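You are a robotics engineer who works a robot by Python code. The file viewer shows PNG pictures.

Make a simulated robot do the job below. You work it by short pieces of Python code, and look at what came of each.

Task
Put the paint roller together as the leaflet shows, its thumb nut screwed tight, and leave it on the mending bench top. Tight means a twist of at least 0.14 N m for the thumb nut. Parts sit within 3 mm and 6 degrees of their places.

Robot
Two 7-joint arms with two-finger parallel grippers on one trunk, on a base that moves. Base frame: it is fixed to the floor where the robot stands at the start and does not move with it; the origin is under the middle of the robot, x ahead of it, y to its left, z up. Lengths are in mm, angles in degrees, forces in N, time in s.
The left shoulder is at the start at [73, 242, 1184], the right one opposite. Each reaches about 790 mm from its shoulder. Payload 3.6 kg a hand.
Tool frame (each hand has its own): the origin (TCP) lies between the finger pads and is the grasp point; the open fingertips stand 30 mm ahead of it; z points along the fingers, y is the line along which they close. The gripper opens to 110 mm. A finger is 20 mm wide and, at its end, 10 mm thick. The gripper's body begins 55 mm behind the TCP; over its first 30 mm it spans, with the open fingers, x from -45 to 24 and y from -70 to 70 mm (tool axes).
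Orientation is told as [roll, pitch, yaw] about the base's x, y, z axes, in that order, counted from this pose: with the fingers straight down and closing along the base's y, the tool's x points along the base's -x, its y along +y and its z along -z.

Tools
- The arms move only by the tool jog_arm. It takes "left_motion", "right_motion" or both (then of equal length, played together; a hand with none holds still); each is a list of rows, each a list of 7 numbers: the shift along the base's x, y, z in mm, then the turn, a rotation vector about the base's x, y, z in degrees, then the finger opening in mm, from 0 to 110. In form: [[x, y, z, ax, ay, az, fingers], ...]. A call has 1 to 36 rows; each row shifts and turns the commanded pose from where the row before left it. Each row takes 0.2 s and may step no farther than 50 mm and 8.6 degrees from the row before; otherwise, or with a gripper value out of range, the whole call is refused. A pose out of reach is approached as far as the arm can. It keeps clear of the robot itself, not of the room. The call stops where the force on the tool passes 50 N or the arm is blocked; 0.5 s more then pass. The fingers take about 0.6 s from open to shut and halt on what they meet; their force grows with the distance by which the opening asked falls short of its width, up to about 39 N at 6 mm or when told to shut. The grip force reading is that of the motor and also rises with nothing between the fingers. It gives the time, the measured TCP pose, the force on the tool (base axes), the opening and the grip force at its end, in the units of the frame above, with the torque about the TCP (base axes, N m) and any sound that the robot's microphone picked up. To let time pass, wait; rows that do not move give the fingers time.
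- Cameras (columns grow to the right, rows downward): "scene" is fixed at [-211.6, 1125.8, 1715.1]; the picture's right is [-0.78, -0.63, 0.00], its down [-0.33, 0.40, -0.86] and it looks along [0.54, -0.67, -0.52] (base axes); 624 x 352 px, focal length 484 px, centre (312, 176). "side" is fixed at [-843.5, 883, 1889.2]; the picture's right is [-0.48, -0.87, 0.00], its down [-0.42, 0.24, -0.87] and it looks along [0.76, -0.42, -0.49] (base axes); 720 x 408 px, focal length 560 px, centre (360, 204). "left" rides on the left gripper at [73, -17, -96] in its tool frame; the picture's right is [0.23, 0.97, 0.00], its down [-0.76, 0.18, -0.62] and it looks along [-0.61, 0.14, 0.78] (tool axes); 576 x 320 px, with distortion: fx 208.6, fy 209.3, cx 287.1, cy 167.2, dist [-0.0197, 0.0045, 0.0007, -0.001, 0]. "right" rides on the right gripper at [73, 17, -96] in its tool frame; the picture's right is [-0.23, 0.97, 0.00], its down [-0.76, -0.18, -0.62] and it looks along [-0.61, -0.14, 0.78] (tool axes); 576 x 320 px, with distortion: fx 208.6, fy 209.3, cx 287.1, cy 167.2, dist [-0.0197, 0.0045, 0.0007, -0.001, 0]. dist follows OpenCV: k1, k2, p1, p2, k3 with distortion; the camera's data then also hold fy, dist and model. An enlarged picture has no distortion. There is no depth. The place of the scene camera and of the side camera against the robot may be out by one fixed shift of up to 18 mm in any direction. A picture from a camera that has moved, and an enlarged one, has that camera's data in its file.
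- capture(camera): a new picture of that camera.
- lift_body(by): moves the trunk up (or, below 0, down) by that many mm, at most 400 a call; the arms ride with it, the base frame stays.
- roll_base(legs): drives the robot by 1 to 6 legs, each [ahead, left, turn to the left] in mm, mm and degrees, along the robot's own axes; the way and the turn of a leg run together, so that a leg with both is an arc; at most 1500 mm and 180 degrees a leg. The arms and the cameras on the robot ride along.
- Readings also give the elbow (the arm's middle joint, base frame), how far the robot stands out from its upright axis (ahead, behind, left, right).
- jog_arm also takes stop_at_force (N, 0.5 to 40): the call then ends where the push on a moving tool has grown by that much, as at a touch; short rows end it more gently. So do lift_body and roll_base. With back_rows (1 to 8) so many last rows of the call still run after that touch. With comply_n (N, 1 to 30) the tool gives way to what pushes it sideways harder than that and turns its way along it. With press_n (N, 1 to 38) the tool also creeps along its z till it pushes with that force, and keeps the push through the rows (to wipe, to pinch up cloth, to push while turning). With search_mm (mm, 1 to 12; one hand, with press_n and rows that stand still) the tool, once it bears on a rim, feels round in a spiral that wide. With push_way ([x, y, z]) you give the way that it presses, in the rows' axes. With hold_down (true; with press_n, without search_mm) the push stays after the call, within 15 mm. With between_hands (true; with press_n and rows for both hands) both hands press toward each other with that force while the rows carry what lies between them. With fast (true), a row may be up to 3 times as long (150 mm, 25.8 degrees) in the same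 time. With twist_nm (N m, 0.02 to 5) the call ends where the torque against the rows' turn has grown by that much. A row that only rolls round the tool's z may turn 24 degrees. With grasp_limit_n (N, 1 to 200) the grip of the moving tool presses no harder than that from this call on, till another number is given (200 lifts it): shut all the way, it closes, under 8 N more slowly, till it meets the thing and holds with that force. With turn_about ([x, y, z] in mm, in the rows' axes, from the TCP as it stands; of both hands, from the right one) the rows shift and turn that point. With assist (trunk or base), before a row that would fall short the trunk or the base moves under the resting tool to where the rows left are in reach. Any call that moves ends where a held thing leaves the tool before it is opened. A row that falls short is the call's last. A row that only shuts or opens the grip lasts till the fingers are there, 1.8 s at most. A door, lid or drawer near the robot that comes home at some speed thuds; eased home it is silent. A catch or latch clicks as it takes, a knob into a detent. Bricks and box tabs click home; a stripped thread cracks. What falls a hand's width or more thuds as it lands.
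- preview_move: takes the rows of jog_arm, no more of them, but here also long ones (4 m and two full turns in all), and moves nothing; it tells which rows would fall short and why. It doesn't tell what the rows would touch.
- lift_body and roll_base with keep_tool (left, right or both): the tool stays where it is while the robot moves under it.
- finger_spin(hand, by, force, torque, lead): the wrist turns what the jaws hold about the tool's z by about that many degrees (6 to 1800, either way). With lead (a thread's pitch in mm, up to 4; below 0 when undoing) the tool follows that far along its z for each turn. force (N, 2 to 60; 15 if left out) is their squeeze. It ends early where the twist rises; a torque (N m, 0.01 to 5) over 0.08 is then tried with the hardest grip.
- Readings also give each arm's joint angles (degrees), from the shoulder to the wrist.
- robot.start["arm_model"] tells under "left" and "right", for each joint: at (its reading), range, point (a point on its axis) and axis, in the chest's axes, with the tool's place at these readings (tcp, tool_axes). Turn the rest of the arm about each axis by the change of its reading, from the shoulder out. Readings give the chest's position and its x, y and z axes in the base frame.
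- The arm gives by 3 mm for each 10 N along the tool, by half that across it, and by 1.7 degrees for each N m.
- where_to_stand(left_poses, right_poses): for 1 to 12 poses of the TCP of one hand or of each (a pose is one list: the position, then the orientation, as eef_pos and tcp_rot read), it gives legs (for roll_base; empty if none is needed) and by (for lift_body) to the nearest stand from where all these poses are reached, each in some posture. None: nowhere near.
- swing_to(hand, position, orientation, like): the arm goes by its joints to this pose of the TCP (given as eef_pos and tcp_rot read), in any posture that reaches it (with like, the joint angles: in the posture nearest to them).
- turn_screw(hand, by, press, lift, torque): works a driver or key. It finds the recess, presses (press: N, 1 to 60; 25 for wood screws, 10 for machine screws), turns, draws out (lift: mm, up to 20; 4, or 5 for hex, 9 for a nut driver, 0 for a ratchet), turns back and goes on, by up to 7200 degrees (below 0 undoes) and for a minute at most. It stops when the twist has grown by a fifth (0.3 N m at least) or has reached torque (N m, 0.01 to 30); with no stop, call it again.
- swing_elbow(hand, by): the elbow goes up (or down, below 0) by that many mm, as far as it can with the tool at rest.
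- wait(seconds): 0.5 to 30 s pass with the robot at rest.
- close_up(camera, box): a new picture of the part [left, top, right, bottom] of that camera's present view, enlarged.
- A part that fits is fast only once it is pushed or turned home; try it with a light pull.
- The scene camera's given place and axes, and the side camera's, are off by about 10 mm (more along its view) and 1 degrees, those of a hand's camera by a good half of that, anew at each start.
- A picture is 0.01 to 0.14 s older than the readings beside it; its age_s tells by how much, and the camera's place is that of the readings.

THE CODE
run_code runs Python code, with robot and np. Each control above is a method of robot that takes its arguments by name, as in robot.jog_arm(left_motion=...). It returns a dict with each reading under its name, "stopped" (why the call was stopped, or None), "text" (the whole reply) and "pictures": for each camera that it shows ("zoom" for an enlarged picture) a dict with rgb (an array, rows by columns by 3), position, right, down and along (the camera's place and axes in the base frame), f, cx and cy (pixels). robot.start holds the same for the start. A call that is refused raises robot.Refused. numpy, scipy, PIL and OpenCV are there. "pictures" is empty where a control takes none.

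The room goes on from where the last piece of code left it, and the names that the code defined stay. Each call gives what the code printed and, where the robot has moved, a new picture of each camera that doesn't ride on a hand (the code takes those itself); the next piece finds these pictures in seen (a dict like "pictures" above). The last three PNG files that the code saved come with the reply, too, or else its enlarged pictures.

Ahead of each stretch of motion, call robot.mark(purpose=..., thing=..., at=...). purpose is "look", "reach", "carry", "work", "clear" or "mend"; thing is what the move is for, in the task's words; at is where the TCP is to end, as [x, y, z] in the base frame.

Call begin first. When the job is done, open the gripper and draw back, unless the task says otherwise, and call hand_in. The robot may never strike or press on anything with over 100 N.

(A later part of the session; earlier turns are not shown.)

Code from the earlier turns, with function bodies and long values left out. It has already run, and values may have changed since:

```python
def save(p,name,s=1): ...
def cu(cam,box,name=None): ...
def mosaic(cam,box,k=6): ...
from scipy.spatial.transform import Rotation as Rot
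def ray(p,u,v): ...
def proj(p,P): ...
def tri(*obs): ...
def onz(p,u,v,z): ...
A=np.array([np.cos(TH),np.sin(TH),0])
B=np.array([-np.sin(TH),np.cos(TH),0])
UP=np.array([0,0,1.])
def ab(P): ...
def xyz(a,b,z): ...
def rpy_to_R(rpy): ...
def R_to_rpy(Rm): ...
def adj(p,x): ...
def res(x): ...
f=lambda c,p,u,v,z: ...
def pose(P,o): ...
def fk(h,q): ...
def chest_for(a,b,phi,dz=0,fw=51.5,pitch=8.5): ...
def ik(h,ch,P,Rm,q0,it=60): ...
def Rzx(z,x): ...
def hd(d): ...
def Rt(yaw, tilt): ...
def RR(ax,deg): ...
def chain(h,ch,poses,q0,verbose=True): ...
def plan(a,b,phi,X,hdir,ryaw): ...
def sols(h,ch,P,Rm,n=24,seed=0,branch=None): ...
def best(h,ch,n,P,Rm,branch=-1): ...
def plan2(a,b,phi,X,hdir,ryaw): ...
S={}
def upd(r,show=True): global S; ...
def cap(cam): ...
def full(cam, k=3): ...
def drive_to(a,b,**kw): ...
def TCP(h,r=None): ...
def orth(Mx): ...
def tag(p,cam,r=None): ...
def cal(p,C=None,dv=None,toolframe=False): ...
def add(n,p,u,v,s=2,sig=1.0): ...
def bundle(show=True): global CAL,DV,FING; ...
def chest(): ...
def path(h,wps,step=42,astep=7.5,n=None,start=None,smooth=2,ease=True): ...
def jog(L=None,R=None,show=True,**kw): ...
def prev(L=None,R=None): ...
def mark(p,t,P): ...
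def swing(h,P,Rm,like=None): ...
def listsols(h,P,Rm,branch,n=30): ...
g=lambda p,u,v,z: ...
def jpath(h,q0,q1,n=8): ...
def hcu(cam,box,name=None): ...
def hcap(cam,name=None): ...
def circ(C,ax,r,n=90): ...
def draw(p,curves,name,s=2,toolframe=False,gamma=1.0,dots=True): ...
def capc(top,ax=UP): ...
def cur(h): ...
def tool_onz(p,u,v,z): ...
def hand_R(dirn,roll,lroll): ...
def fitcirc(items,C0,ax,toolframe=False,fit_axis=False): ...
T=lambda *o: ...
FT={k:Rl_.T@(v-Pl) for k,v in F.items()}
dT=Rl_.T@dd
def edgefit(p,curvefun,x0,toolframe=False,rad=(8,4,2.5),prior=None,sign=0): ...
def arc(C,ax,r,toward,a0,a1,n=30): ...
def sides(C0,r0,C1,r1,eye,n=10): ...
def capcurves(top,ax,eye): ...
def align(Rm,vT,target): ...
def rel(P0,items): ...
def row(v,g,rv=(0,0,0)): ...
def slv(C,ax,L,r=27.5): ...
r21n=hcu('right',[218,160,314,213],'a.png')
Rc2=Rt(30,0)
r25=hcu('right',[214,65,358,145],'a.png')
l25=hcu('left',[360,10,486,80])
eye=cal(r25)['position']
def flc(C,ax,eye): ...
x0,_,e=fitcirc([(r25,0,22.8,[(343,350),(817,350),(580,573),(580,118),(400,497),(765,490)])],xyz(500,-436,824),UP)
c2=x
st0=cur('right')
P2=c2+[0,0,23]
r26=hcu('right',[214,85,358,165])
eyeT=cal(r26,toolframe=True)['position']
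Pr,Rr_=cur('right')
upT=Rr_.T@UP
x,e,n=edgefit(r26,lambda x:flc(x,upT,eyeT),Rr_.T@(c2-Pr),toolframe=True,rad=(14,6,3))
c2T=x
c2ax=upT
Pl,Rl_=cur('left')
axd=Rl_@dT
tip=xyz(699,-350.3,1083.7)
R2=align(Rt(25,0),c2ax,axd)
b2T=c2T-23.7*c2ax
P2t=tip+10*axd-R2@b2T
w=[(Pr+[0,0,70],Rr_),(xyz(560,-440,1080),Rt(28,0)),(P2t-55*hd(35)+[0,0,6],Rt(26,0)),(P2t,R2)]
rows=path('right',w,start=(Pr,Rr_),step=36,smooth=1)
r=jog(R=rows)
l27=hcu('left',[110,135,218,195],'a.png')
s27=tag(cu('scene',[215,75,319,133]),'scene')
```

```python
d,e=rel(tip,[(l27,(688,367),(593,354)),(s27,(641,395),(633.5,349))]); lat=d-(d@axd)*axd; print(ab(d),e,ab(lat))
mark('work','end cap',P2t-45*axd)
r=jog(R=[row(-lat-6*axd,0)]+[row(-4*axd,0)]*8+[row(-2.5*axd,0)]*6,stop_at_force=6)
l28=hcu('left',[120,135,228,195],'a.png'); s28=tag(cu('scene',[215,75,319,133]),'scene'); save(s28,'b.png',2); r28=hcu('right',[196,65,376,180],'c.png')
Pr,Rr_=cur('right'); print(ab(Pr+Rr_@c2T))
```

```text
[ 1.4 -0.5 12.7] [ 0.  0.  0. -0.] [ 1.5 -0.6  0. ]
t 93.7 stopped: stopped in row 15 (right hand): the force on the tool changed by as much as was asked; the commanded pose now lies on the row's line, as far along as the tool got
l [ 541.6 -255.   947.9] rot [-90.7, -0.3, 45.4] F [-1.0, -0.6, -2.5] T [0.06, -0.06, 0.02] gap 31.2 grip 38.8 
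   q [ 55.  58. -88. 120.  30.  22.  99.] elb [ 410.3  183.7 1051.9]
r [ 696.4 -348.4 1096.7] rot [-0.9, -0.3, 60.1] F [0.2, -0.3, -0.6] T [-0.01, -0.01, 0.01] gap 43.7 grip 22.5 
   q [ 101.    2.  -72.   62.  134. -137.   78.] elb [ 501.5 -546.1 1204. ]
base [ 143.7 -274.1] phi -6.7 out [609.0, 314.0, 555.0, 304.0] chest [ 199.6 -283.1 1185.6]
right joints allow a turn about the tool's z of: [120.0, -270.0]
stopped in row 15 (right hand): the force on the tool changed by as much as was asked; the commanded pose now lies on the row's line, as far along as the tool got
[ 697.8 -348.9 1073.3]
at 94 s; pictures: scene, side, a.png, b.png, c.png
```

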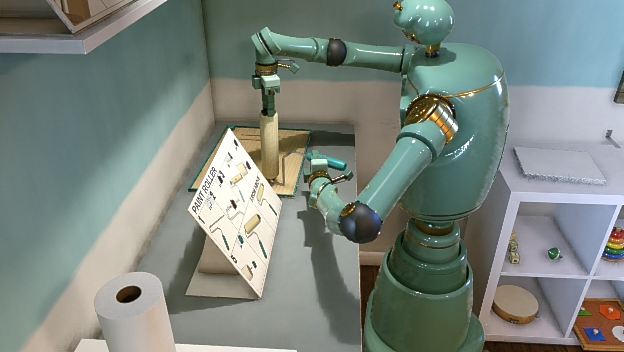

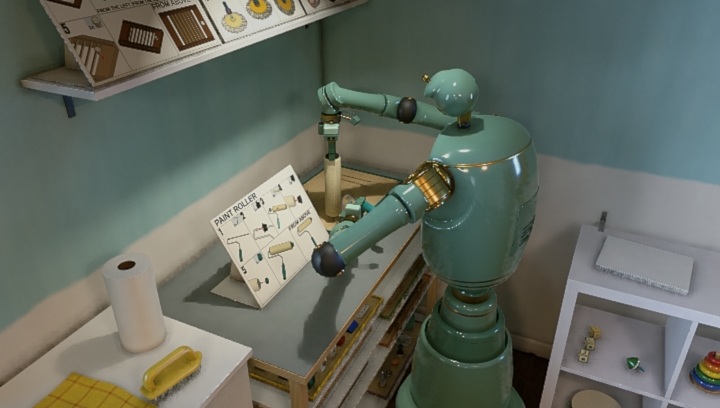

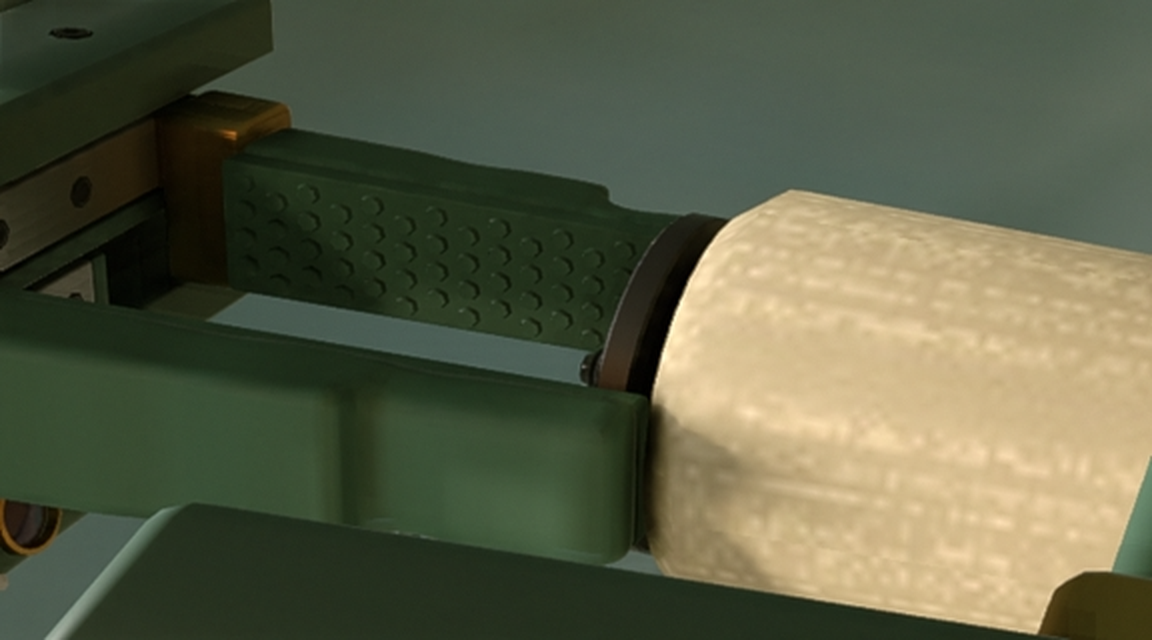

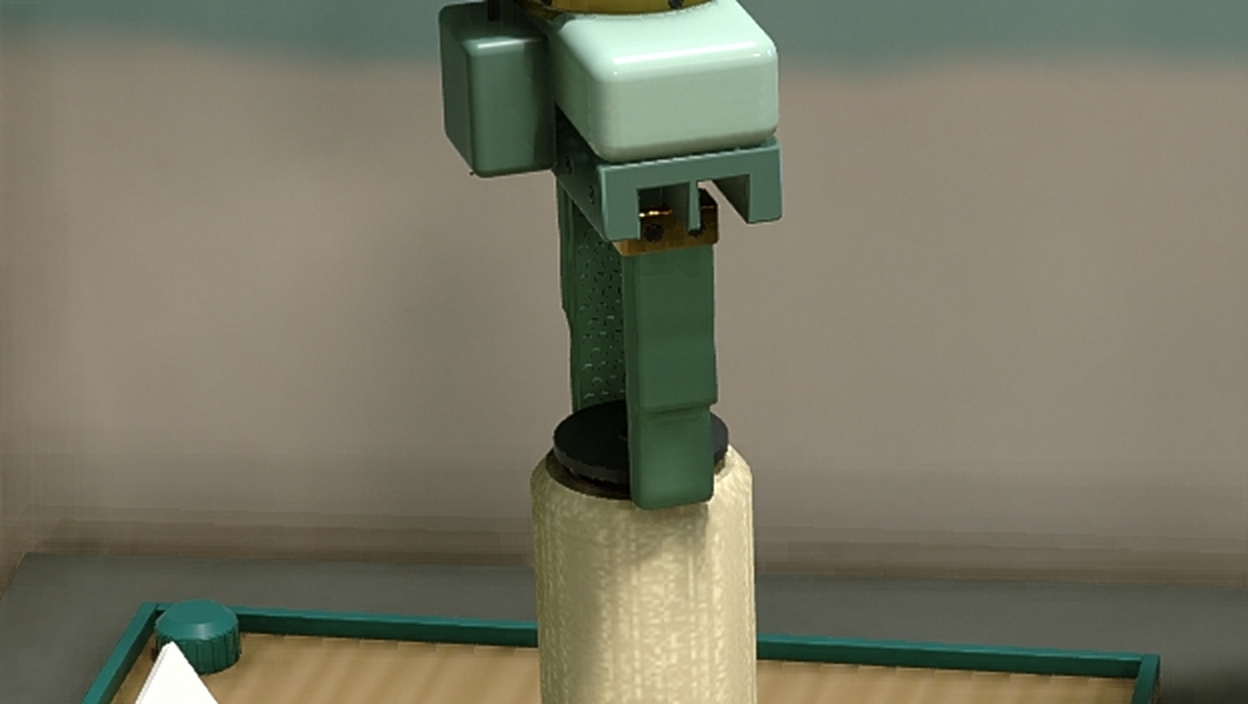

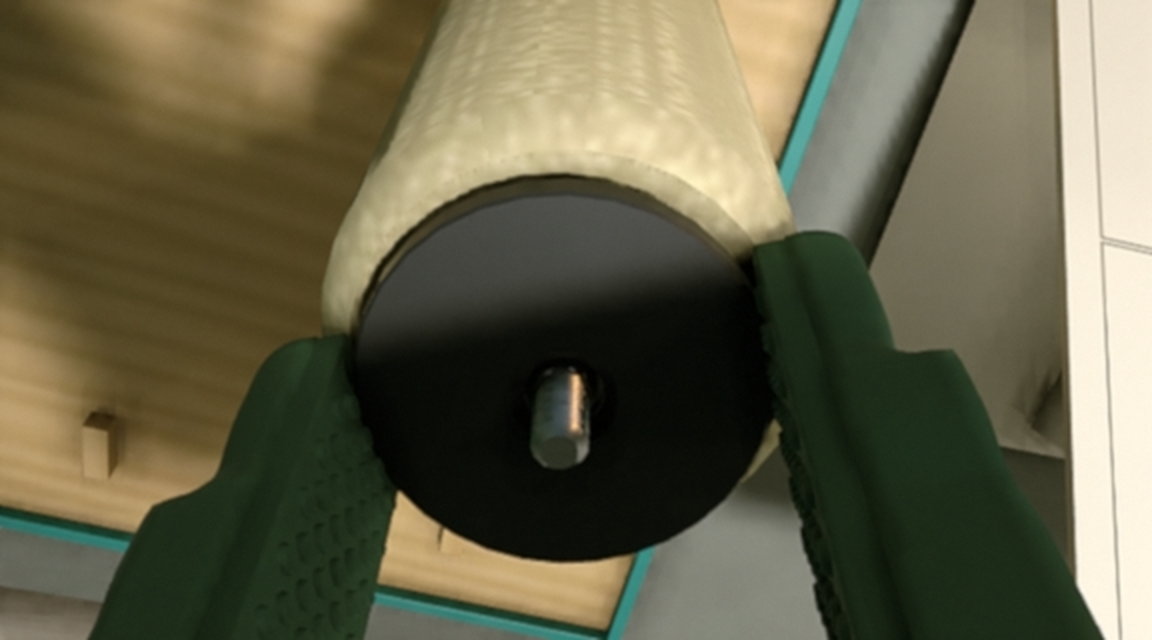

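```python
mark('clear','end cap',Pr+[0,0,40])
r=jog(R=[[0,0,0,0,0,0,54]])
l29=hcu('left',[120,135,228,195],'a.png'); s29=tag(cu('scene',[215,75,319,133]),'scene'); save(s29,'b.png',2); r29=hcu('right',[196,65,376,180],'c.png')
```

```text
t 94.5 stopped: None
l [ 541.6 -255.   948. ] rot [-90.7, -0.3, 45.4] F [-0.3, 1.0, -2.8] T [0.05, -0.02, 0.03] gap 31.2 grip 38.5 
   q [ 55.  58. -88. 120.  30.  22.  99.] elb [ 410.3  183.7 1051.9]
r [ 696.7 -348.  1096.4] rot [-0.8, -0.3, 60.1] F [-0.6, 0.4, 0.5] T [-0.02, 0.0, 0.01] gap 53.5 grip 0.1 
   q [ 101.    2.  -72.   61.  134. -137.   78.] elb [ 499.7 -546.  1202.7]
base [ 143.7 -274.1] phi -6.7 out [610.0, 314.0, 555.0, 304.0] chest [ 199.5 -283.  1185.6]
right joints allow a turn about the tool's z of: [120.0, -270.0]
at 95 s; pictures: scene, side, a.png, b.png, c.png
```

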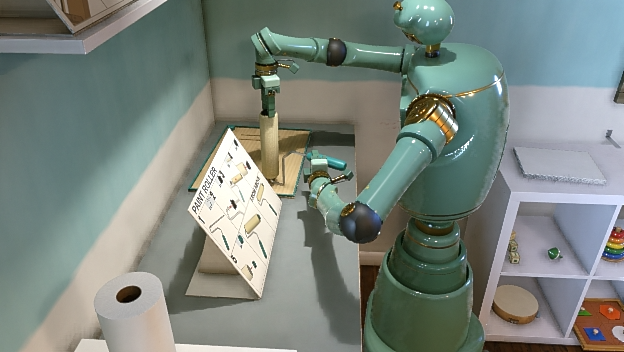

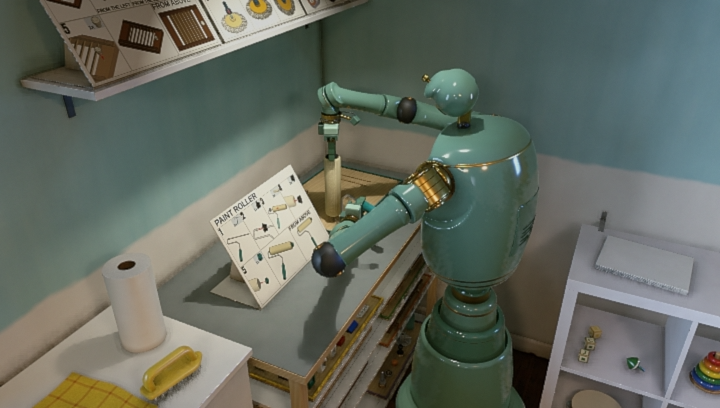

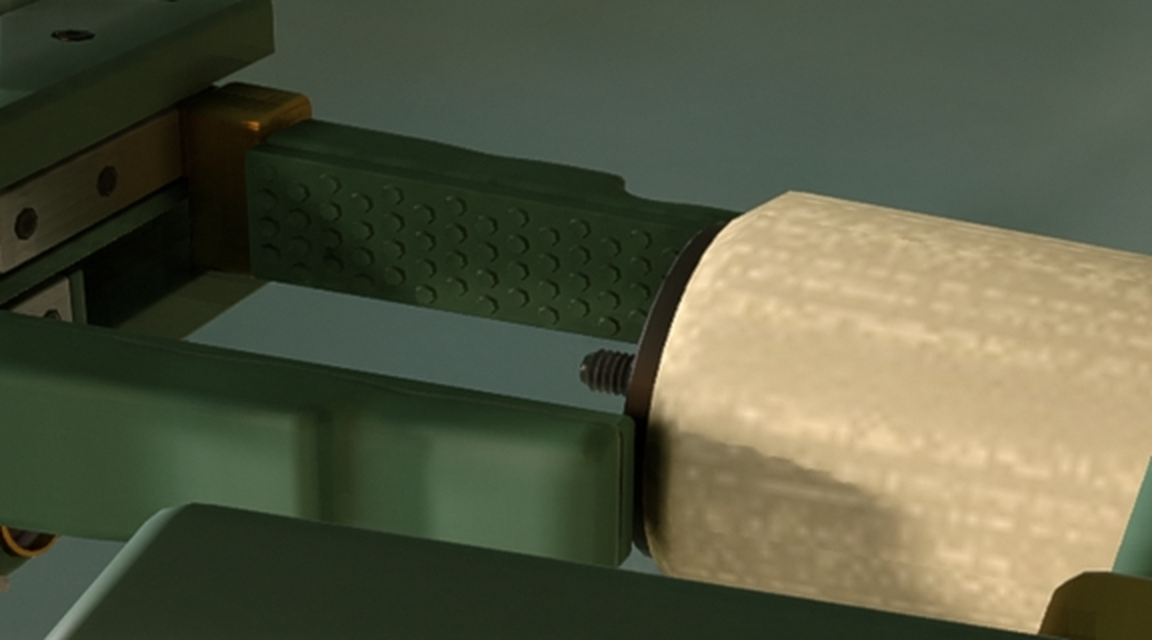

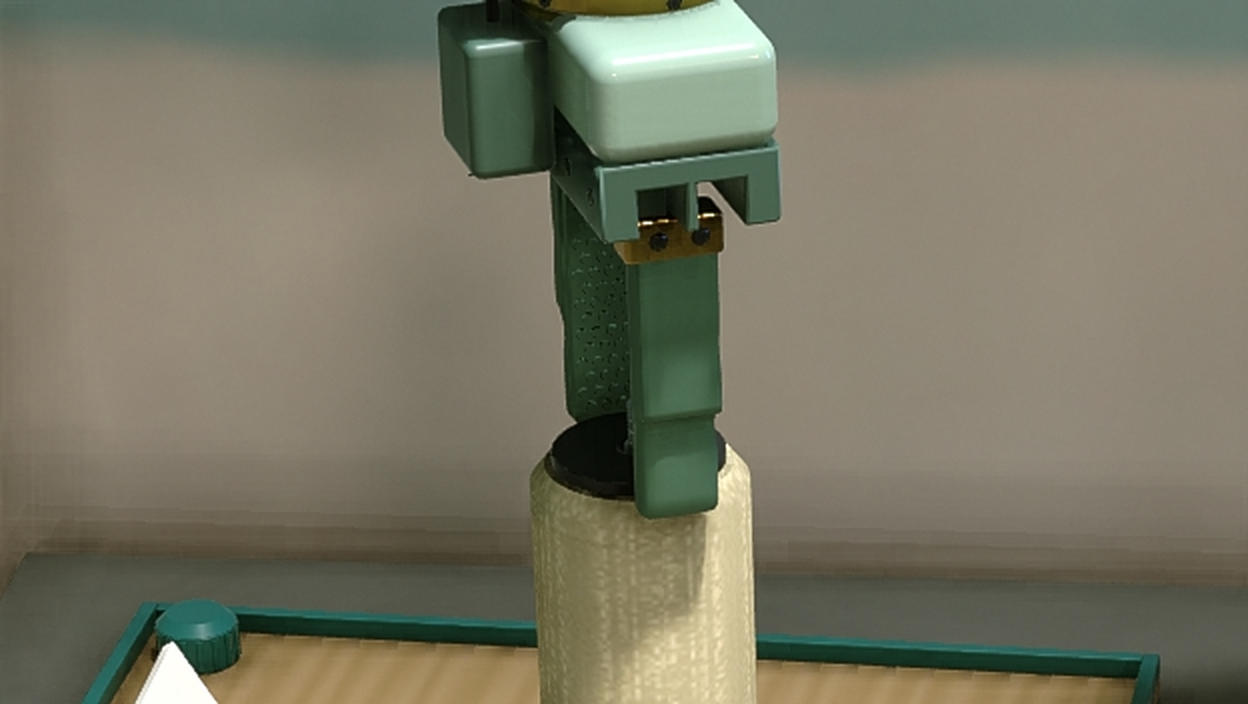

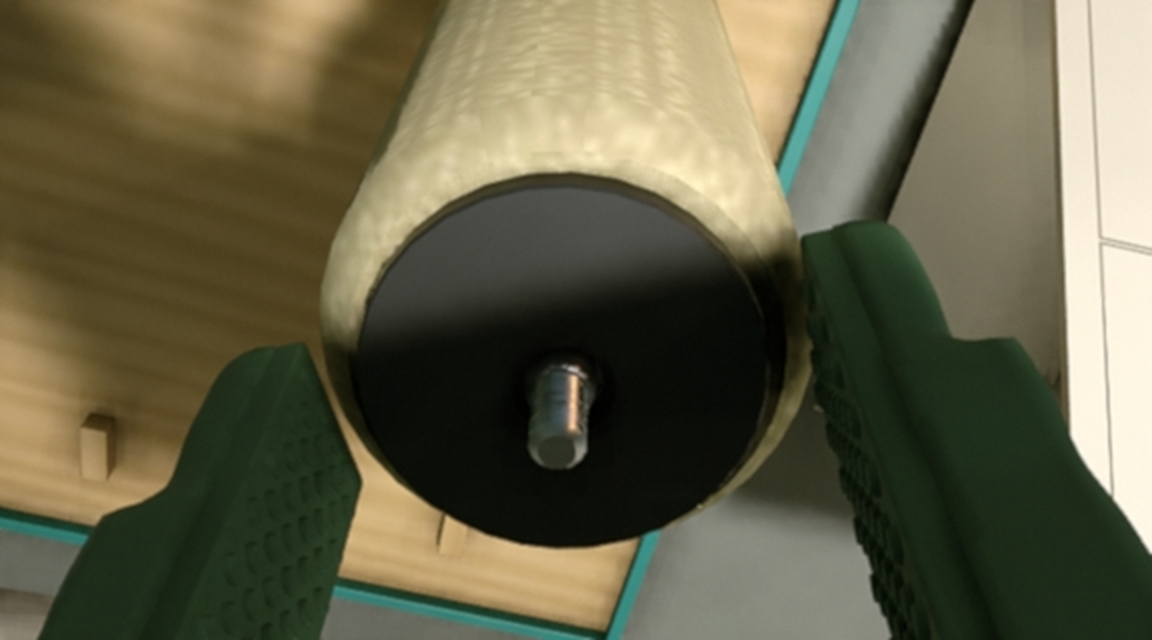

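```python
print('nut top',T((r21n,563,388),(s29,197,618)))
nt=tri((cal(r21n),563/2,388/2),(cal(s29),197/2,618/2))[0]
def nutc(top,ax=UP): 
    ax=np.array(ax,float); return [circ(top,ax,9.8),circ(top-4*ax,ax,13.7),circ(top-19*ax,ax,13.7)]
draw(r21n,nutc(nt),'a.png'); draw(s29,nutc(nt),'b.png')
Pl,Rl_=TCP('left'); lp=[float(v) for v in list(Pl)+list(R_to_rpy(Rl_))]
def pz(P,Rm): return [float(v) for v in list(P)+list(R_to_rpy(Rm))]
x0,y0,h0=S['robot x, y, heading']
def stand(r):
    lg=r.get('legs')
    if lg is None: return None
    p=np.array([x0,y0,0.]); h=h0
    for l in lg: p=p+RR(UP,h)@[l[0],l[1],0]; h+=l[2]
    return ab(p)[:2],round(h-35,1),r.get('by'),lg
for yaw in (0,30,60):
  for tl in (0,5):
    print(yaw,tl,stand(robot.where_to_stand(right_poses=[pz(nt+[0,0,18],Rt(yaw,tl))])),stand(robot.where_to_stand(right_poses=[pz(nt+[0,0,18],Rt(yaw,tl)),pz(tip+[0,0,40],Rt(40,0))],left_poses=[lp])))
```

```text
nut top (array([ 924.4, -750.7,  822.6]), [2.0, 2.0])
0 0 None None
0 5 None None
30 0 None None
30 5 None None
60 0 None None
60 5 None None
at 95 s; pictures: scene, side, a.png, b.png
```

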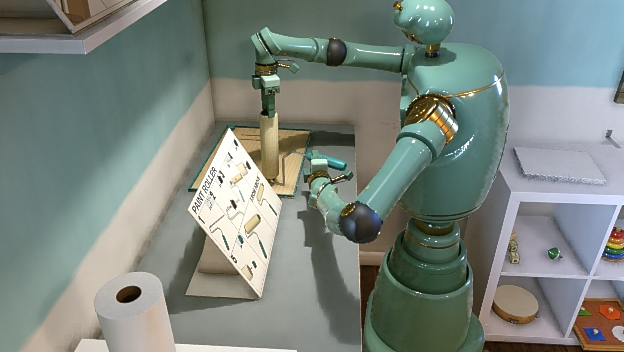

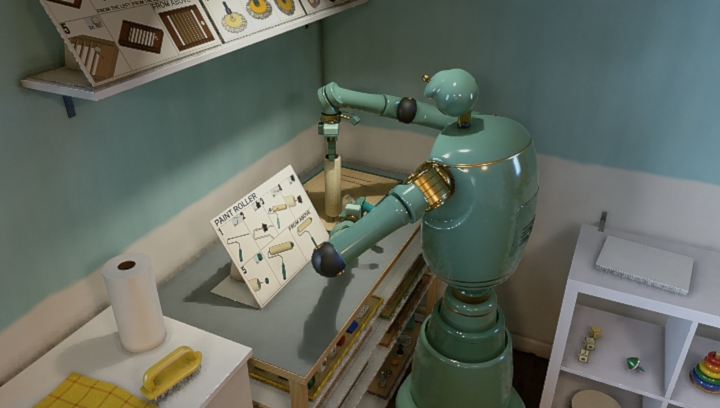

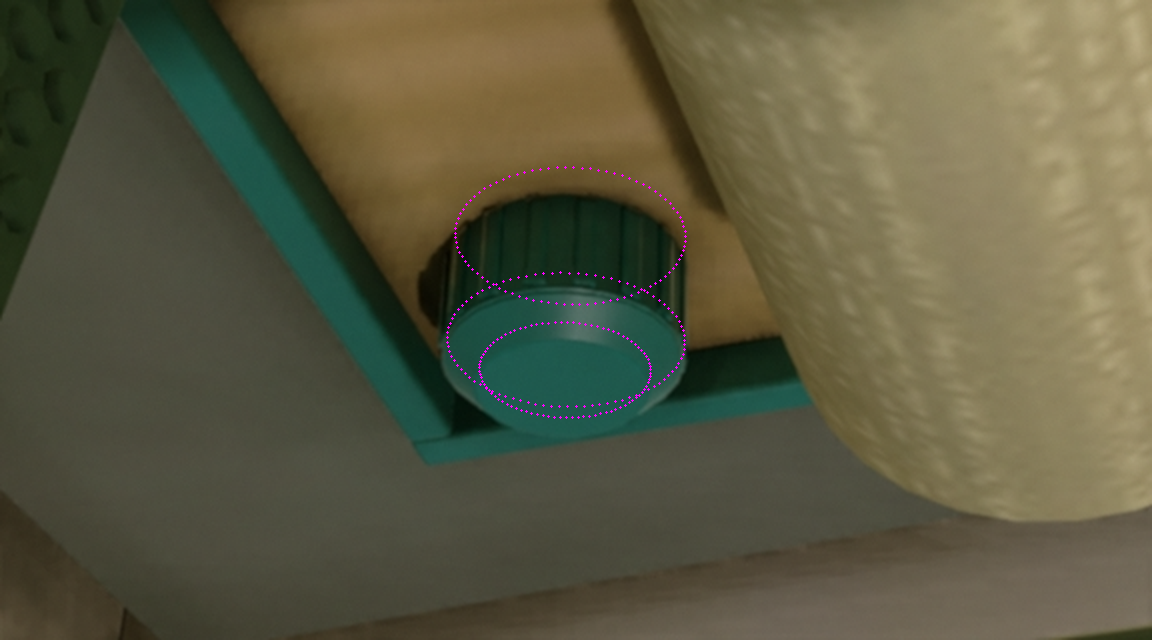

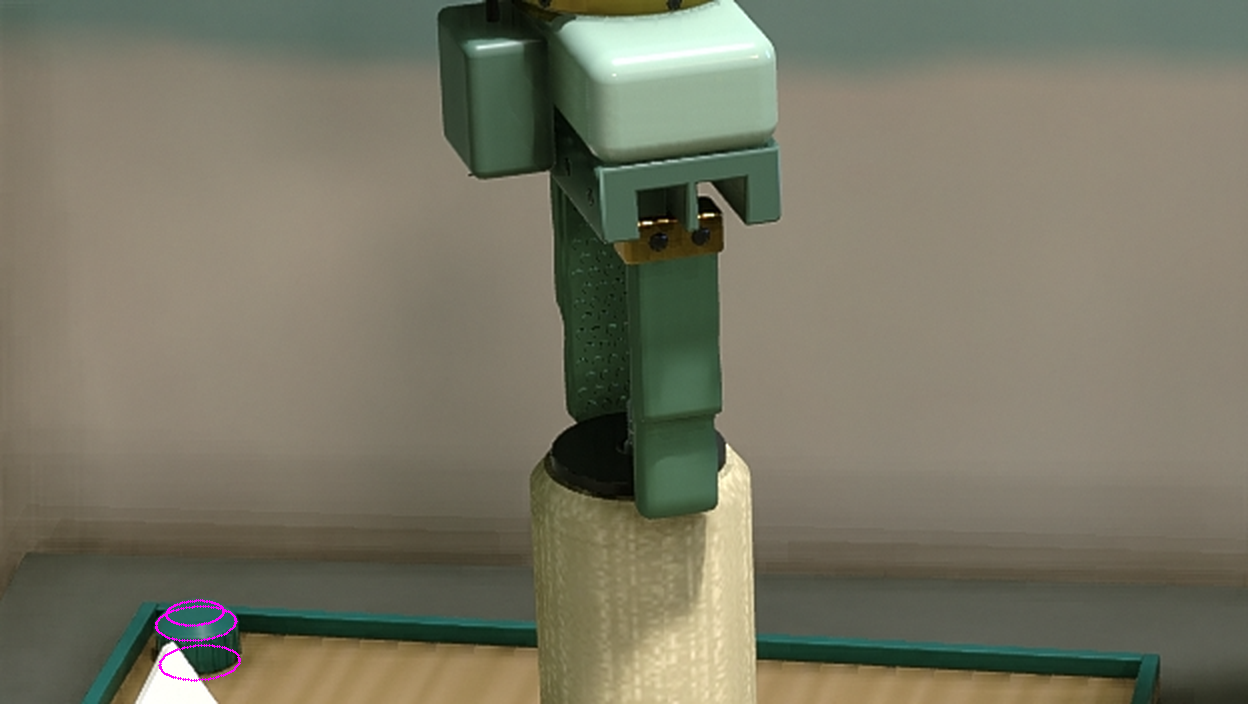

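```python
nt=onz(cal(r21n),563/2,388/2,824.5); print(ab(nt))
for tl in (0,10,15,20,25,30,35,40):
  for yaw in (-25,):
    Rn=Rt(yaw,tl); Pn=nt-[0,0,8]-Rn@[0,0,24]
    print(yaw,tl,stand(robot.where_to_stand(right_poses=[pz(Pn,Rn)])),'| with left:',stand(robot.where_to_stand(right_poses=[pz(Pn,Rn)],left_poses=[lp])))
Pr,Rr_=TCP('right')
for tl in (30,40):
    Rn=Rt(-20,tl); Pn=nt-[0,0,8]-Rn@[0,0,24]
    print(robot.preview_move(right_motion=[row(Pn-Pr,50,np.degrees(Rot.from_matrix(Rn@Rr_.T).as_rotvec()))])['text'])
```

```text
[ 925.  -751.1  824.5]
-25 0 None | with left: None
-25 10 (array([ 134.9, -348.6]), 23.3, -200.0, [[0.0, -75.0, 0.0], [0.0, 0.0, 30.0]]) | with left: (array([ 134.9, -348.6]), 23.3, -200.0, [[0.0, -75.0, 0.0], [0.0, 0.0, 30.0]])
-25 15 (array([ 134.9, -348.6]), 23.3, -200.0, [[0.0, -75.0, 0.0], [0.0, 0.0, 30.0]]) | with left: (array([ 134.9, -348.6]), 23.3, -200.0, [[0.0, -75.0, 0.0], [0.0, 0.0, 30.0]])
-25 20 (array([ 134.9, -348.6]), 23.3, -200.0, [[0.0, -75.0, 0.0], [0.0, 0.0, 30.0]]) | with left: (array([ 134.9, -348.6]), 23.3, -200.0, [[0.0, -75.0, 0.0], [0.0, 0.0, 30.0]])
-25 25 (array([ 134.9, -348.6]), 23.3, -200.0, [[0.0, -75.0, 0.0], [0.0, 0.0, 30.0]]) | with left: (array([ 134.9, -348.6]), 23.3, -200.0, [[0.0, -75.0, 0.0], [0.0, 0.0, 30.0]])
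-25 30 (array([ 134.9, -348.6]), 23.3, -200.0, [[0.0, -75.0, 0.0], [0.0, 0.0, 30.0]]) | with left: (array([ 134.9, -348.6]), 23.3, -200.0, [[0.0, -75.0, 0.0], [0.0, 0.0, 30.0]])
-25 35 (array([ 134.9, -348.6]), 23.3, -200.0, [[0.0, -75.0, 0.0], [0.0, 0.0, 30.0]]) | with left: (array([ 134.9, -348.6]), 23.3, -200.0, [[0.0, -75.0, 0.0], [0.0, 0.0, 30.0]])
-25 40 (array([ 134.9, -348.6]), 8.3, -200.0, [[0.0, -75.0, 0.0], [0.0, 0.0, 15.0]]) | with left: (array([ 134.9, -348.6]), 8.3, -200.0, [[0.0, -75.0, 0.0], [0.0, 0.0, 15.0]])
right hand would fall short: row 1 (row 1: the arm is stretched; short by 158.0 mm and 17.0 degrees; the last pose is in reach with the trunk moved by -200.0 mm; with assist the robot looks for a place from which the rows are in reach)
right hand would fall short: row 1 (row 1: the arm is stretched; short by 107.0 mm and 12.0 degrees; the last pose is in reach with the trunk moved by -200.0 mm; with assist the robot looks for a place from which the rows are in reach)
at 95 s; pictures: scene, side
```

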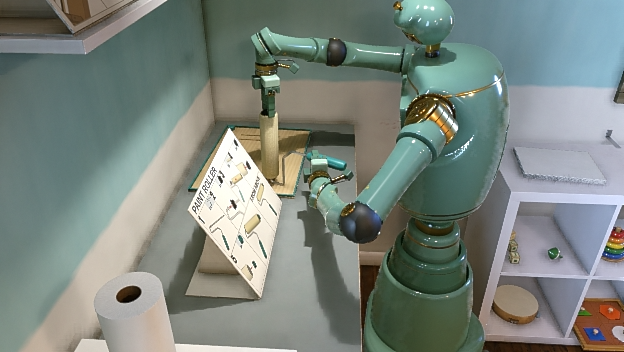

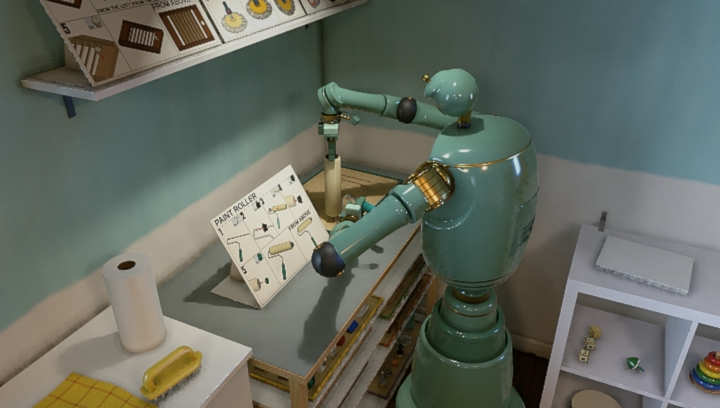

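```python
for P in [(925,-751,840),(925,-751,870),(915,-745,840),(905,-740,840),(895,-735,840),(880,-751,840),(860,-780,840),(925,-700,840),(925,-650,840),(800,-790,840)]:
    print(P,[stand(robot.where_to_stand(right_poses=[pz(xyz(*P),Rt(yaw,0))])) for yaw in (20,)])
print(S['trunk travel left (down, up)'],S['chest axes'])
```

```text
(925, -751, 840) [None]
(925, -751, 870) [None]
(915, -745, 840) [None]
(905, -740, 840) [None]
(895, -735, 840) [(array([ 134.9, -348.6]), 23.3, -200.0, [[0.0, -75.0, 0.0], [0.0, 0.0, 30.0]])]
(880, -751, 840) [(array([ 134.9, -348.6]), 23.3, -200.0, [[0.0, -75.0, 0.0], [0.0, 0.0, 30.0]])]
(860, -780, 840) [(array([ 134.9, -348.6]), 23.3, -200.0, [[0.0, -75.0, 0.0], [0.0, 0.0, 30.0]])]
(925, -700, 840) [None]
(925, -650, 840) [(array([ 134.9, -348.6]), 23.3, -200.0, [[0.0, -75.0, 0.0], [0.0, 0.0, 30.0]])]
(800, -790, 840) [(array([ 134.9, -348.6]), 23.3, -200.0, [[0.0, -75.0, 0.0], [0.0, 0.0, 30.0]])]
[-298.0, 465.0] [[0.8713, 0.4672, -0.1502], [-0.4726, 0.8813, -0.0001], [0.1323, 0.0711, 0.9887]]
at 95 s; pictures: scene, side
```

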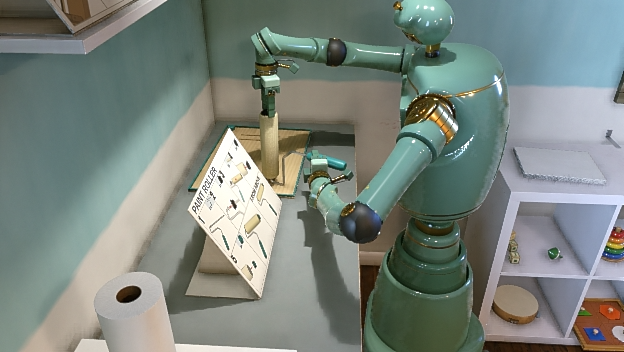

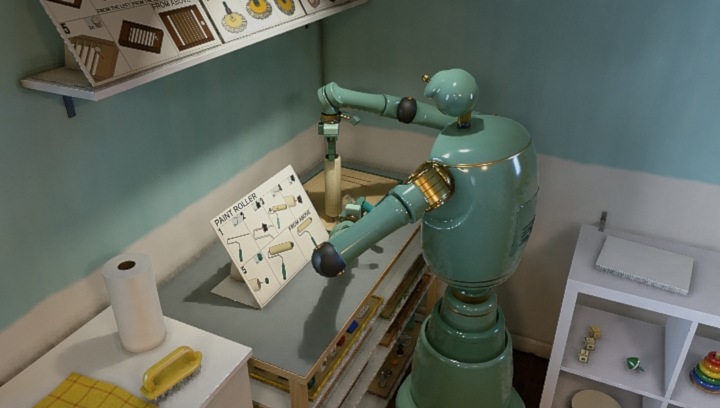

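```python
sT=tag(cu('scene',[300,0,624,352]),'scene'); 
MT=mosaic('scene',[340,0,540,352],3); tag(MT,'scene'); save(MT,'a.png')
sc=tag(cap('scene'),'scene')
c,Rc=chest()
for u_,v_ in [(402,75),(399,100),(396,130),(394,160),(393,185),(399,205),(506,80),(509,110),(507,150),(497,190),(480,208)]:
    o,d_=ray(cal(sc),u_,v_); oc=Rc.T@(o-c); dc=Rc.T@d_; t=-(oc[:2]@dc[:2])/(dc[:2]@dc[:2]); print((u_,v_),(oc+t*dc).round(0))
```

```text
(402, 75) [94.  5. 50.]
(399, 100) [107.   6. -24.]
(396, 130) [ 121.    8. -119.]
(394, 160) [ 133.   11. -220.]
(393, 185) [ 142.   12. -311.]
(399, 205) [ 128.   10. -390.]
(506, 80) [-181.   28.   22.]
(509, 110) [-192.   32.  -65.]
(507, 150) [-193.   32. -190.]
(497, 190) [-172.   26. -330.]
(480, 208) [-125.   14. -404.]
at 95 s; pictures: a.png
```

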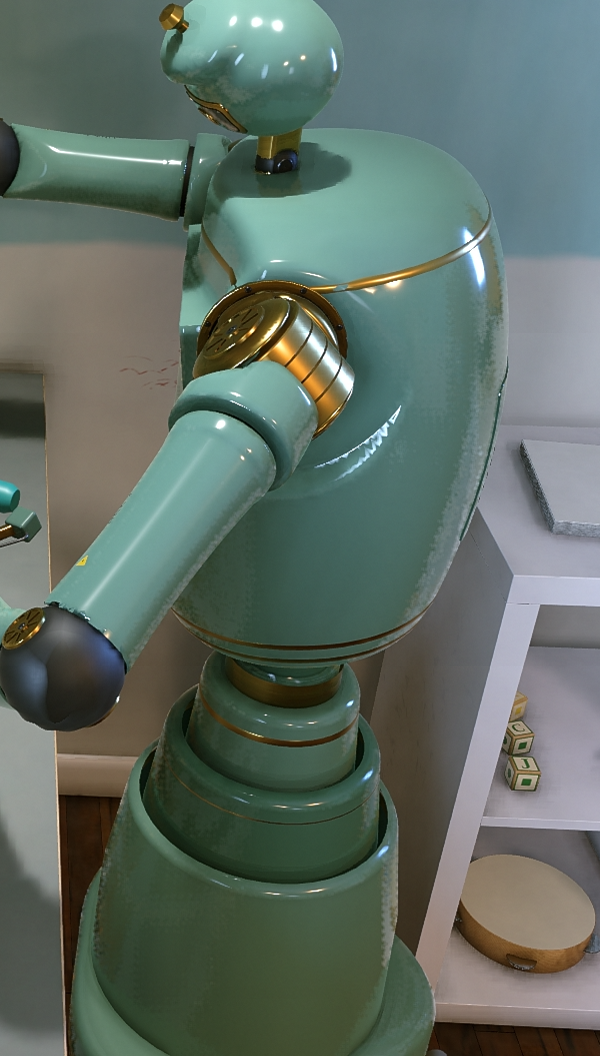

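```python
Pl,Rl_=cur('left'); Pr,Rr_=cur('right')
Pw=xyz(740,-540,1135); Rw=Rt(20,0)
qr,_,_=ik('right',chest(),Pw,Rw,S['right_joint angles']); ql=np.array(S['left_joint angles'])
for t in np.linspace(0,1,5):
    ch=chest_for(144+12*t,-274-121*t,-6.7+36.7*t); qr,o1,e1=ik('right',ch,Pw,Rw,qr); ql,o2,e2=ik('left',ch,Pl,Rl_,ql); print('drive',o1,qr.round(0),ab(e1).round(0),o2,ql.round(0),ab(e2).round(0))
for t in np.linspace(0,1,4)[1:]:
    ch=chest_for(156,-395,30,dz=-200*t,fw=52+55*t,pitch=8.5+8.5*t); qr,o1,e1=ik('right',ch,Pw-[0,0,200*t],Rw,qr); ql,o2,e2=ik('left',ch,Pl,Rl_,ql); print('bow',o1,qr.round(0),ab(e1).round(0),o2,ql.round(0),ab(e2).round(0))
chain('right',ch,[('mid',xyz(830,-650,915),Rt(10,0)),('pre',nt+[0,0,60],Rt(0,0)),('nut',nt+[0,0,18],Rt(0,0)),('up',xyz(880,-700,930),Rt(10,0)),('m',xyz(770,-500,1100),Rt(40,0)),('tip',tip+[0,0,45],Rt(60,0))],qr)
```

```text
drive True [ 103.   16.  -66.   48.  135. -147.   63.] [ 481. -620. 1222.] True [ 55.  57. -88. 119.  30.  22.  99.] [ 413.  184. 1051.]
drive True [ 103.   33.  -69.   68.  145. -149.   78.] [ 510. -677. 1216.] True [ 67.  50. -99. 112.  22.  28. 109.] [ 387.  167. 1065.]
drive True [ 104.   47.  -72.   82.  150. -147.   86.] [ 537. -715. 1215.] True [  76.   41. -107.  105.   15.   36.  115.] [ 359.  143. 1078.]
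drive True [ 106.   60.  -75.   92.  154. -146.   93.] [ 562. -741. 1216.] True [  81.   32. -111.   96.    9.   45.  119.] [ 330.  111. 1088.]
drive True [ 110.   72.  -78.  101.  157. -146.   99.] [ 586. -759. 1214.] True [  83.   21. -114.   85.    4.   56.  122.] [ 301.   70. 1095.]
bow True [ 114.   75.  -78.  105.  159. -146.  101.] [ 592. -762. 1146.] True [  94.   26. -112.   99.    8.   47.  128.] [ 305.  101. 1067.]
bow True [ 118.   78.  -79.  109.  161. -147.  103.] [ 597. -764. 1077.] True [ 104.   30. -109.  109.   13.   40.  135.] [ 310.  123. 1038.]
bow True [ 123.   81.  -80.  113.  163. -148.  105.] [ 602. -766. 1008.] True [ 115.   32. -106.  116.   18.   35.  142.] [ 315.  138. 1011.]
r mid      True 0 [ 107.   83.  -67.   88.  150. -149.   85.] elbow [ 594. -775.  993.]
r pre      True 0 [ 106.   67.  -57.   38.  118. -140.   51.] elbow [ 650. -710.  994.]
r nut      True 0 [  98.   69.  -57.   42.  116. -130.   46.] elbow [ 643. -721.  975.]
r up       True 0 [ 109.   76.  -64.   65.  145. -157.   74.] elbow [ 621. -748.  999.]
r m        False 3 [ 169.   51. -135.   82.  163. -141.   64.] elbow [ 602. -680. 1161.]
r tip      False 3 [ 169.   32. -125.   80.  163. -132.   56.] elbow [ 583. -596. 1219.]
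at 95 s; pictures: none, as the robot has not moved
```

```python
Pw=xyz(735,-530,1125); Rw=Rt(20,0)
rowsR=path('right',[(Pr+[0,0,36],Rr_,54),(Pr+[0,0,38]-50*B+10*A,Rr_,50),(Pw,Rw,44)],start=(Pr,Rr_),step=30,smooth=0)
rowsL=[row([0,0,0],0)]*(len(rowsR)-3)+[row([0,0,3.5],0)]*3
mark('reach','thumb nut',nt+[0,0,18])
r=jog(L=rowsL,R=rowsR,show=False); print(r['stopped'],ab(r['right_eef_pos']),ab(r['left_eef_pos']),r['left_contact_force'])
s30=tag(cu('scene',[215,75,319,133]),'scene'); save(s30,'a.png',2)
x0,y0,h0=S['robot x, y, heading']; dW=RR(UP,-h0)@(xyz(154,-392,0)-[x0,y0,0]); th=35+30-h0
leg=RR(UP,-th/2)@dW*(np.radians(th)/2)/np.sin(np.radians(th)/2); print(dW,leg,th)
for t in (0.25,0.5,0.75,1):
    a_=np.radians(th*t); p_=RR(UP,th*t/2)@leg*t*np.sin(a_/2)/(a_/2); print(ab(RR(UP,h0)@p_+[x0,y0,0]),h0+th*t-35)
```

```text
None [ 734.6 -529.9 1124.3] [ 541.6 -255.1  960. ] [0.2, -0.3, -3.4]
[  24.01 -115.91    0.  ] [ -13.94 -119.61    0.  ] 36.7
[ 139.1 -303.8    0. ] 2.4750000000000014
[ 139.3 -333.9    0. ] 11.650000000000006
[ 144.3 -363.5    0. ] 20.825000000000003
[ 154. -392.    0.] 30.0
at 97 s; pictures: scene, side, a.png
```

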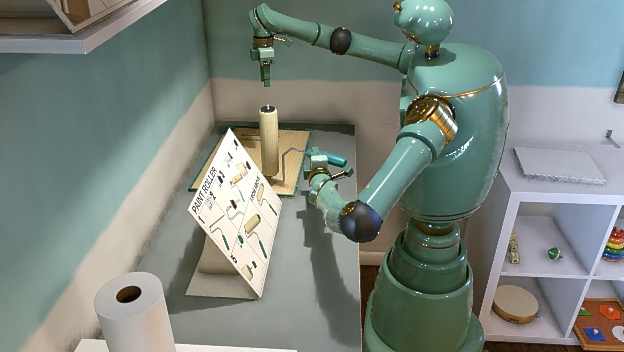

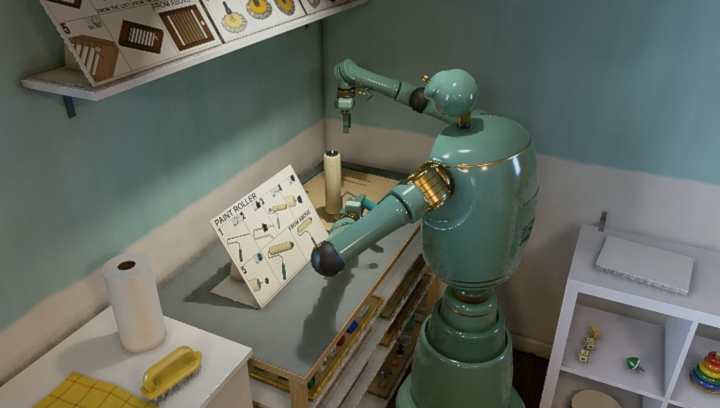

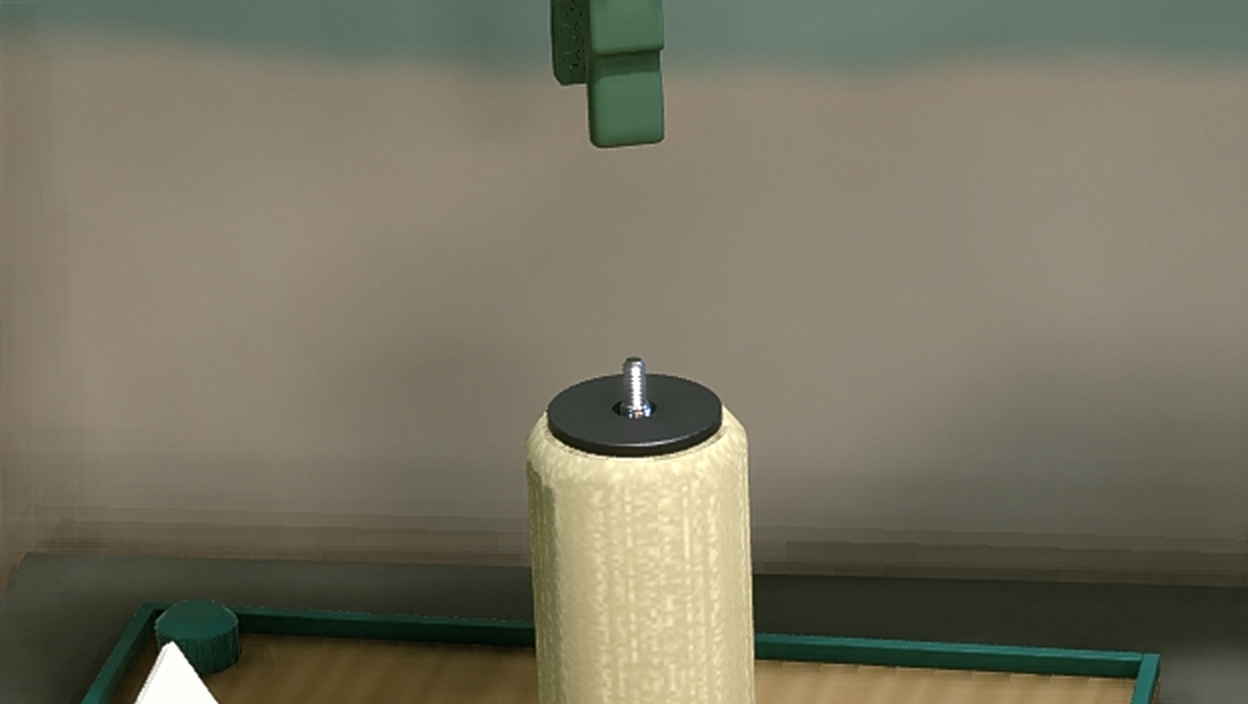

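```python
r=upd(robot.roll_base(legs=[[float(leg[0]),float(leg[1]),float(th)]],keep_tool='both'))
```

```text
t 103.1 stopped: None
l [ 540.8 -254.7  960.7] rot [-90.8, -0.5, 45.6] F [-0.7, -0.1, -4.3] T [0.04, 0.23, 0.01] gap 31.2 grip 40.0 
   q [  85.   23. -113.   88.    4.   54.  124.] elb [ 298.4   77.8 1101.8]
r [ 734.2 -529.6 1124.2] rot [0.4, -0.1, 55.6] F [-0.4, -0.3, -0.5] T [0.02, -0.01, 0.0] gap 43.7 grip 0.0 
   q [ 111.   72.  -80.  104.  155. -142.   98.] elb [ 589.4 -760.8 1212.5]
base [ 153.4 -396.9] phi 30.3 out [530.0, 328.0, 411.0, 597.0] chest [ 203.7 -369.1 1184.5]
at 103 s; pictures: scene, side
```

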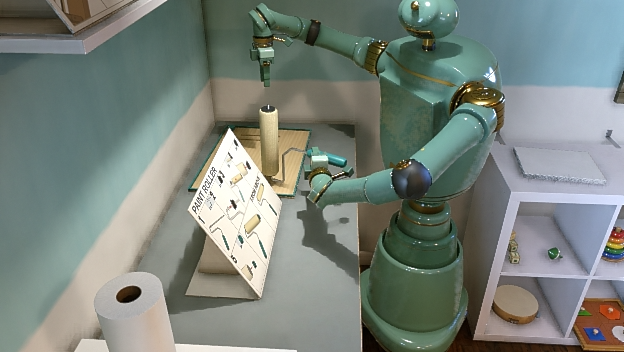

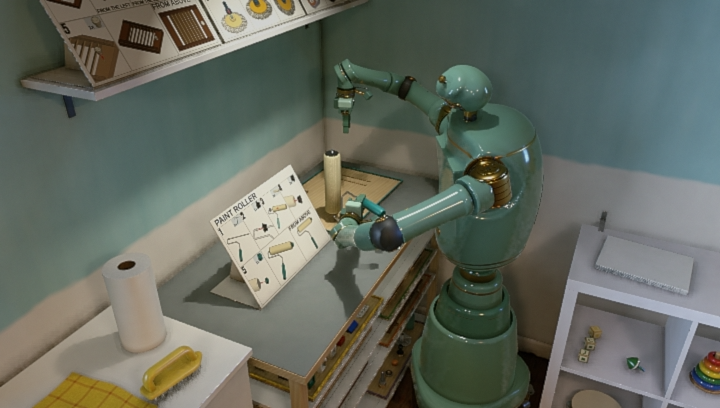

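```python
x0,y0,h0=S['robot x, y, heading']; Pr,Rr_=TCP('right')
Rn=Rt(10,0); Pn=nt+[0,0,18]
print(robot.preview_move(right_motion=[row(Pn-Pr,44,np.degrees(Rot.from_matrix(Rn@Rr_.T).as_rotvec()))])['text'])
print(stand(robot.where_to_stand(right_poses=[pz(Pn,Rn)])), stand(robot.where_to_stand(right_poses=[pz(Pn+[0,0,45],Rn)])), stand(robot.where_to_stand(right_poses=[pz(Pn+15*hd(-20),Rn)])))
```

```text
right hand would fall short: row 1 (row 1: the arm is stretched; short by 33.0 mm and 1.0 degrees; the last pose is in reach with the trunk moved by -100.0 mm; with assist the robot looks for a place from which the rows are in reach)
(array([ 164.3, -564.3]), 30.3, -100.0, [[-75.0, -150.0, 0.0]]) (array([ 164.3, -564.3]), 30.3, -100.0, [[-75.0, -150.0, 0.0]]) (array([ 164.3, -564.3]), 30.3, -100.0, [[-75.0, -150.0, 0.0]])
at 103 s; pictures: scene, side
```

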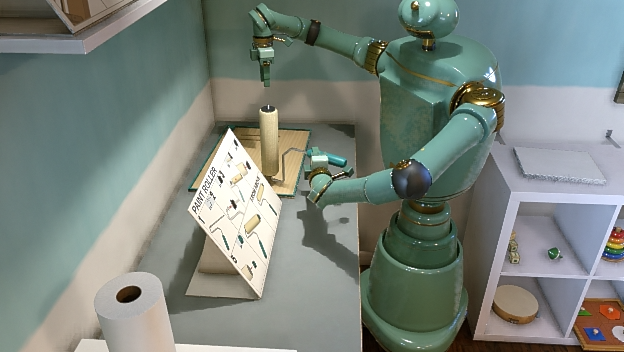

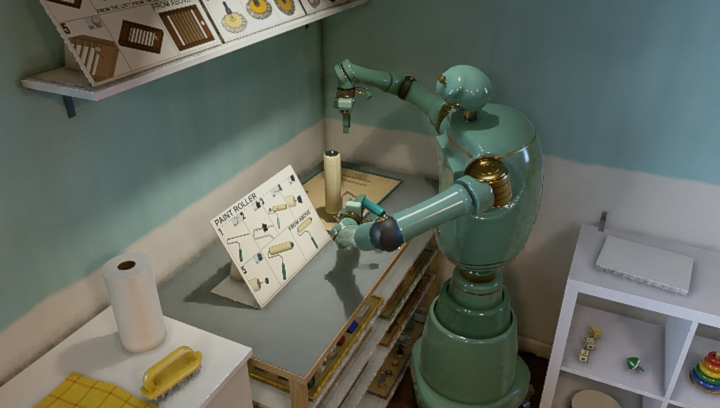

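```python
r=upd(robot.lift_body(by=-130,keep_tool='left'))
print(r['chest axes'])
Pr,Rr_=cur('right')
Pnpre=Pn+[0,0,42]-5*hd(-20)
w=[(xyz(840,-660,935),Rt(14,0),44),(Pnpre,Rn,44)]
rows=path('right',w,start=(Pr,Rr_),step=36,smooth=1); prev(R=rows+path('right',[(Pn,Rn)],start=(Pnpre,Rn)))
chain('right',chest(),[(str(i),)+x[:2] for i,x in enumerate(w)]+[('nut',Pn,Rn)],S['right_joint angles'])
r31=hcap('right','a.png')
```

```text
t 105.7 stopped: None
l [ 541.  -254.8  960.9] rot [-90.8, -0.5, 45.6] F [0.4, -0.1, -3.5] T [0.03, 0.28, -0.04] gap 31.2 grip 39.2 
   q [ 107.   31. -108.  113.   15.   36.  136.] elb [ 314.5  131.9 1043.1]
r [ 735.6 -529.5  993.3] rot [0.2, -0.1, 55.6] F [0.3, -0.5, 0.0] T [-0.04, 0.03, 0.02] gap 43.7 grip 0.1 
   q [ 123.   80.  -82.  114.  159. -143.  102.] elb [ 604.6 -766.3 1076.5]
base [ 153.4 -396.9] phi 30.3 out [531.0, 328.0, 445.0, 610.0] chest [ 248.2 -344.5 1055.8]
[[0.402, 0.8687, -0.2894], [-0.9075, 0.4201, 0.0002], [0.1218, 0.2626, 0.9572]]
every row is in reach
r 0        True 0 [ 109.   85.  -78.   87.  137. -130.   65.] elbow [ 587. -784. 1058.]
r 1        True 0 [ 103.   74.  -78.   47.  123. -118.   33.] elbow [ 632. -738. 1049.]
r nut      True 0 [  98.   72.  -79.   44.  121. -109.   27.] elbow [ 636. -732. 1036.]
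at 106 s; pictures: scene, side, a.png
```

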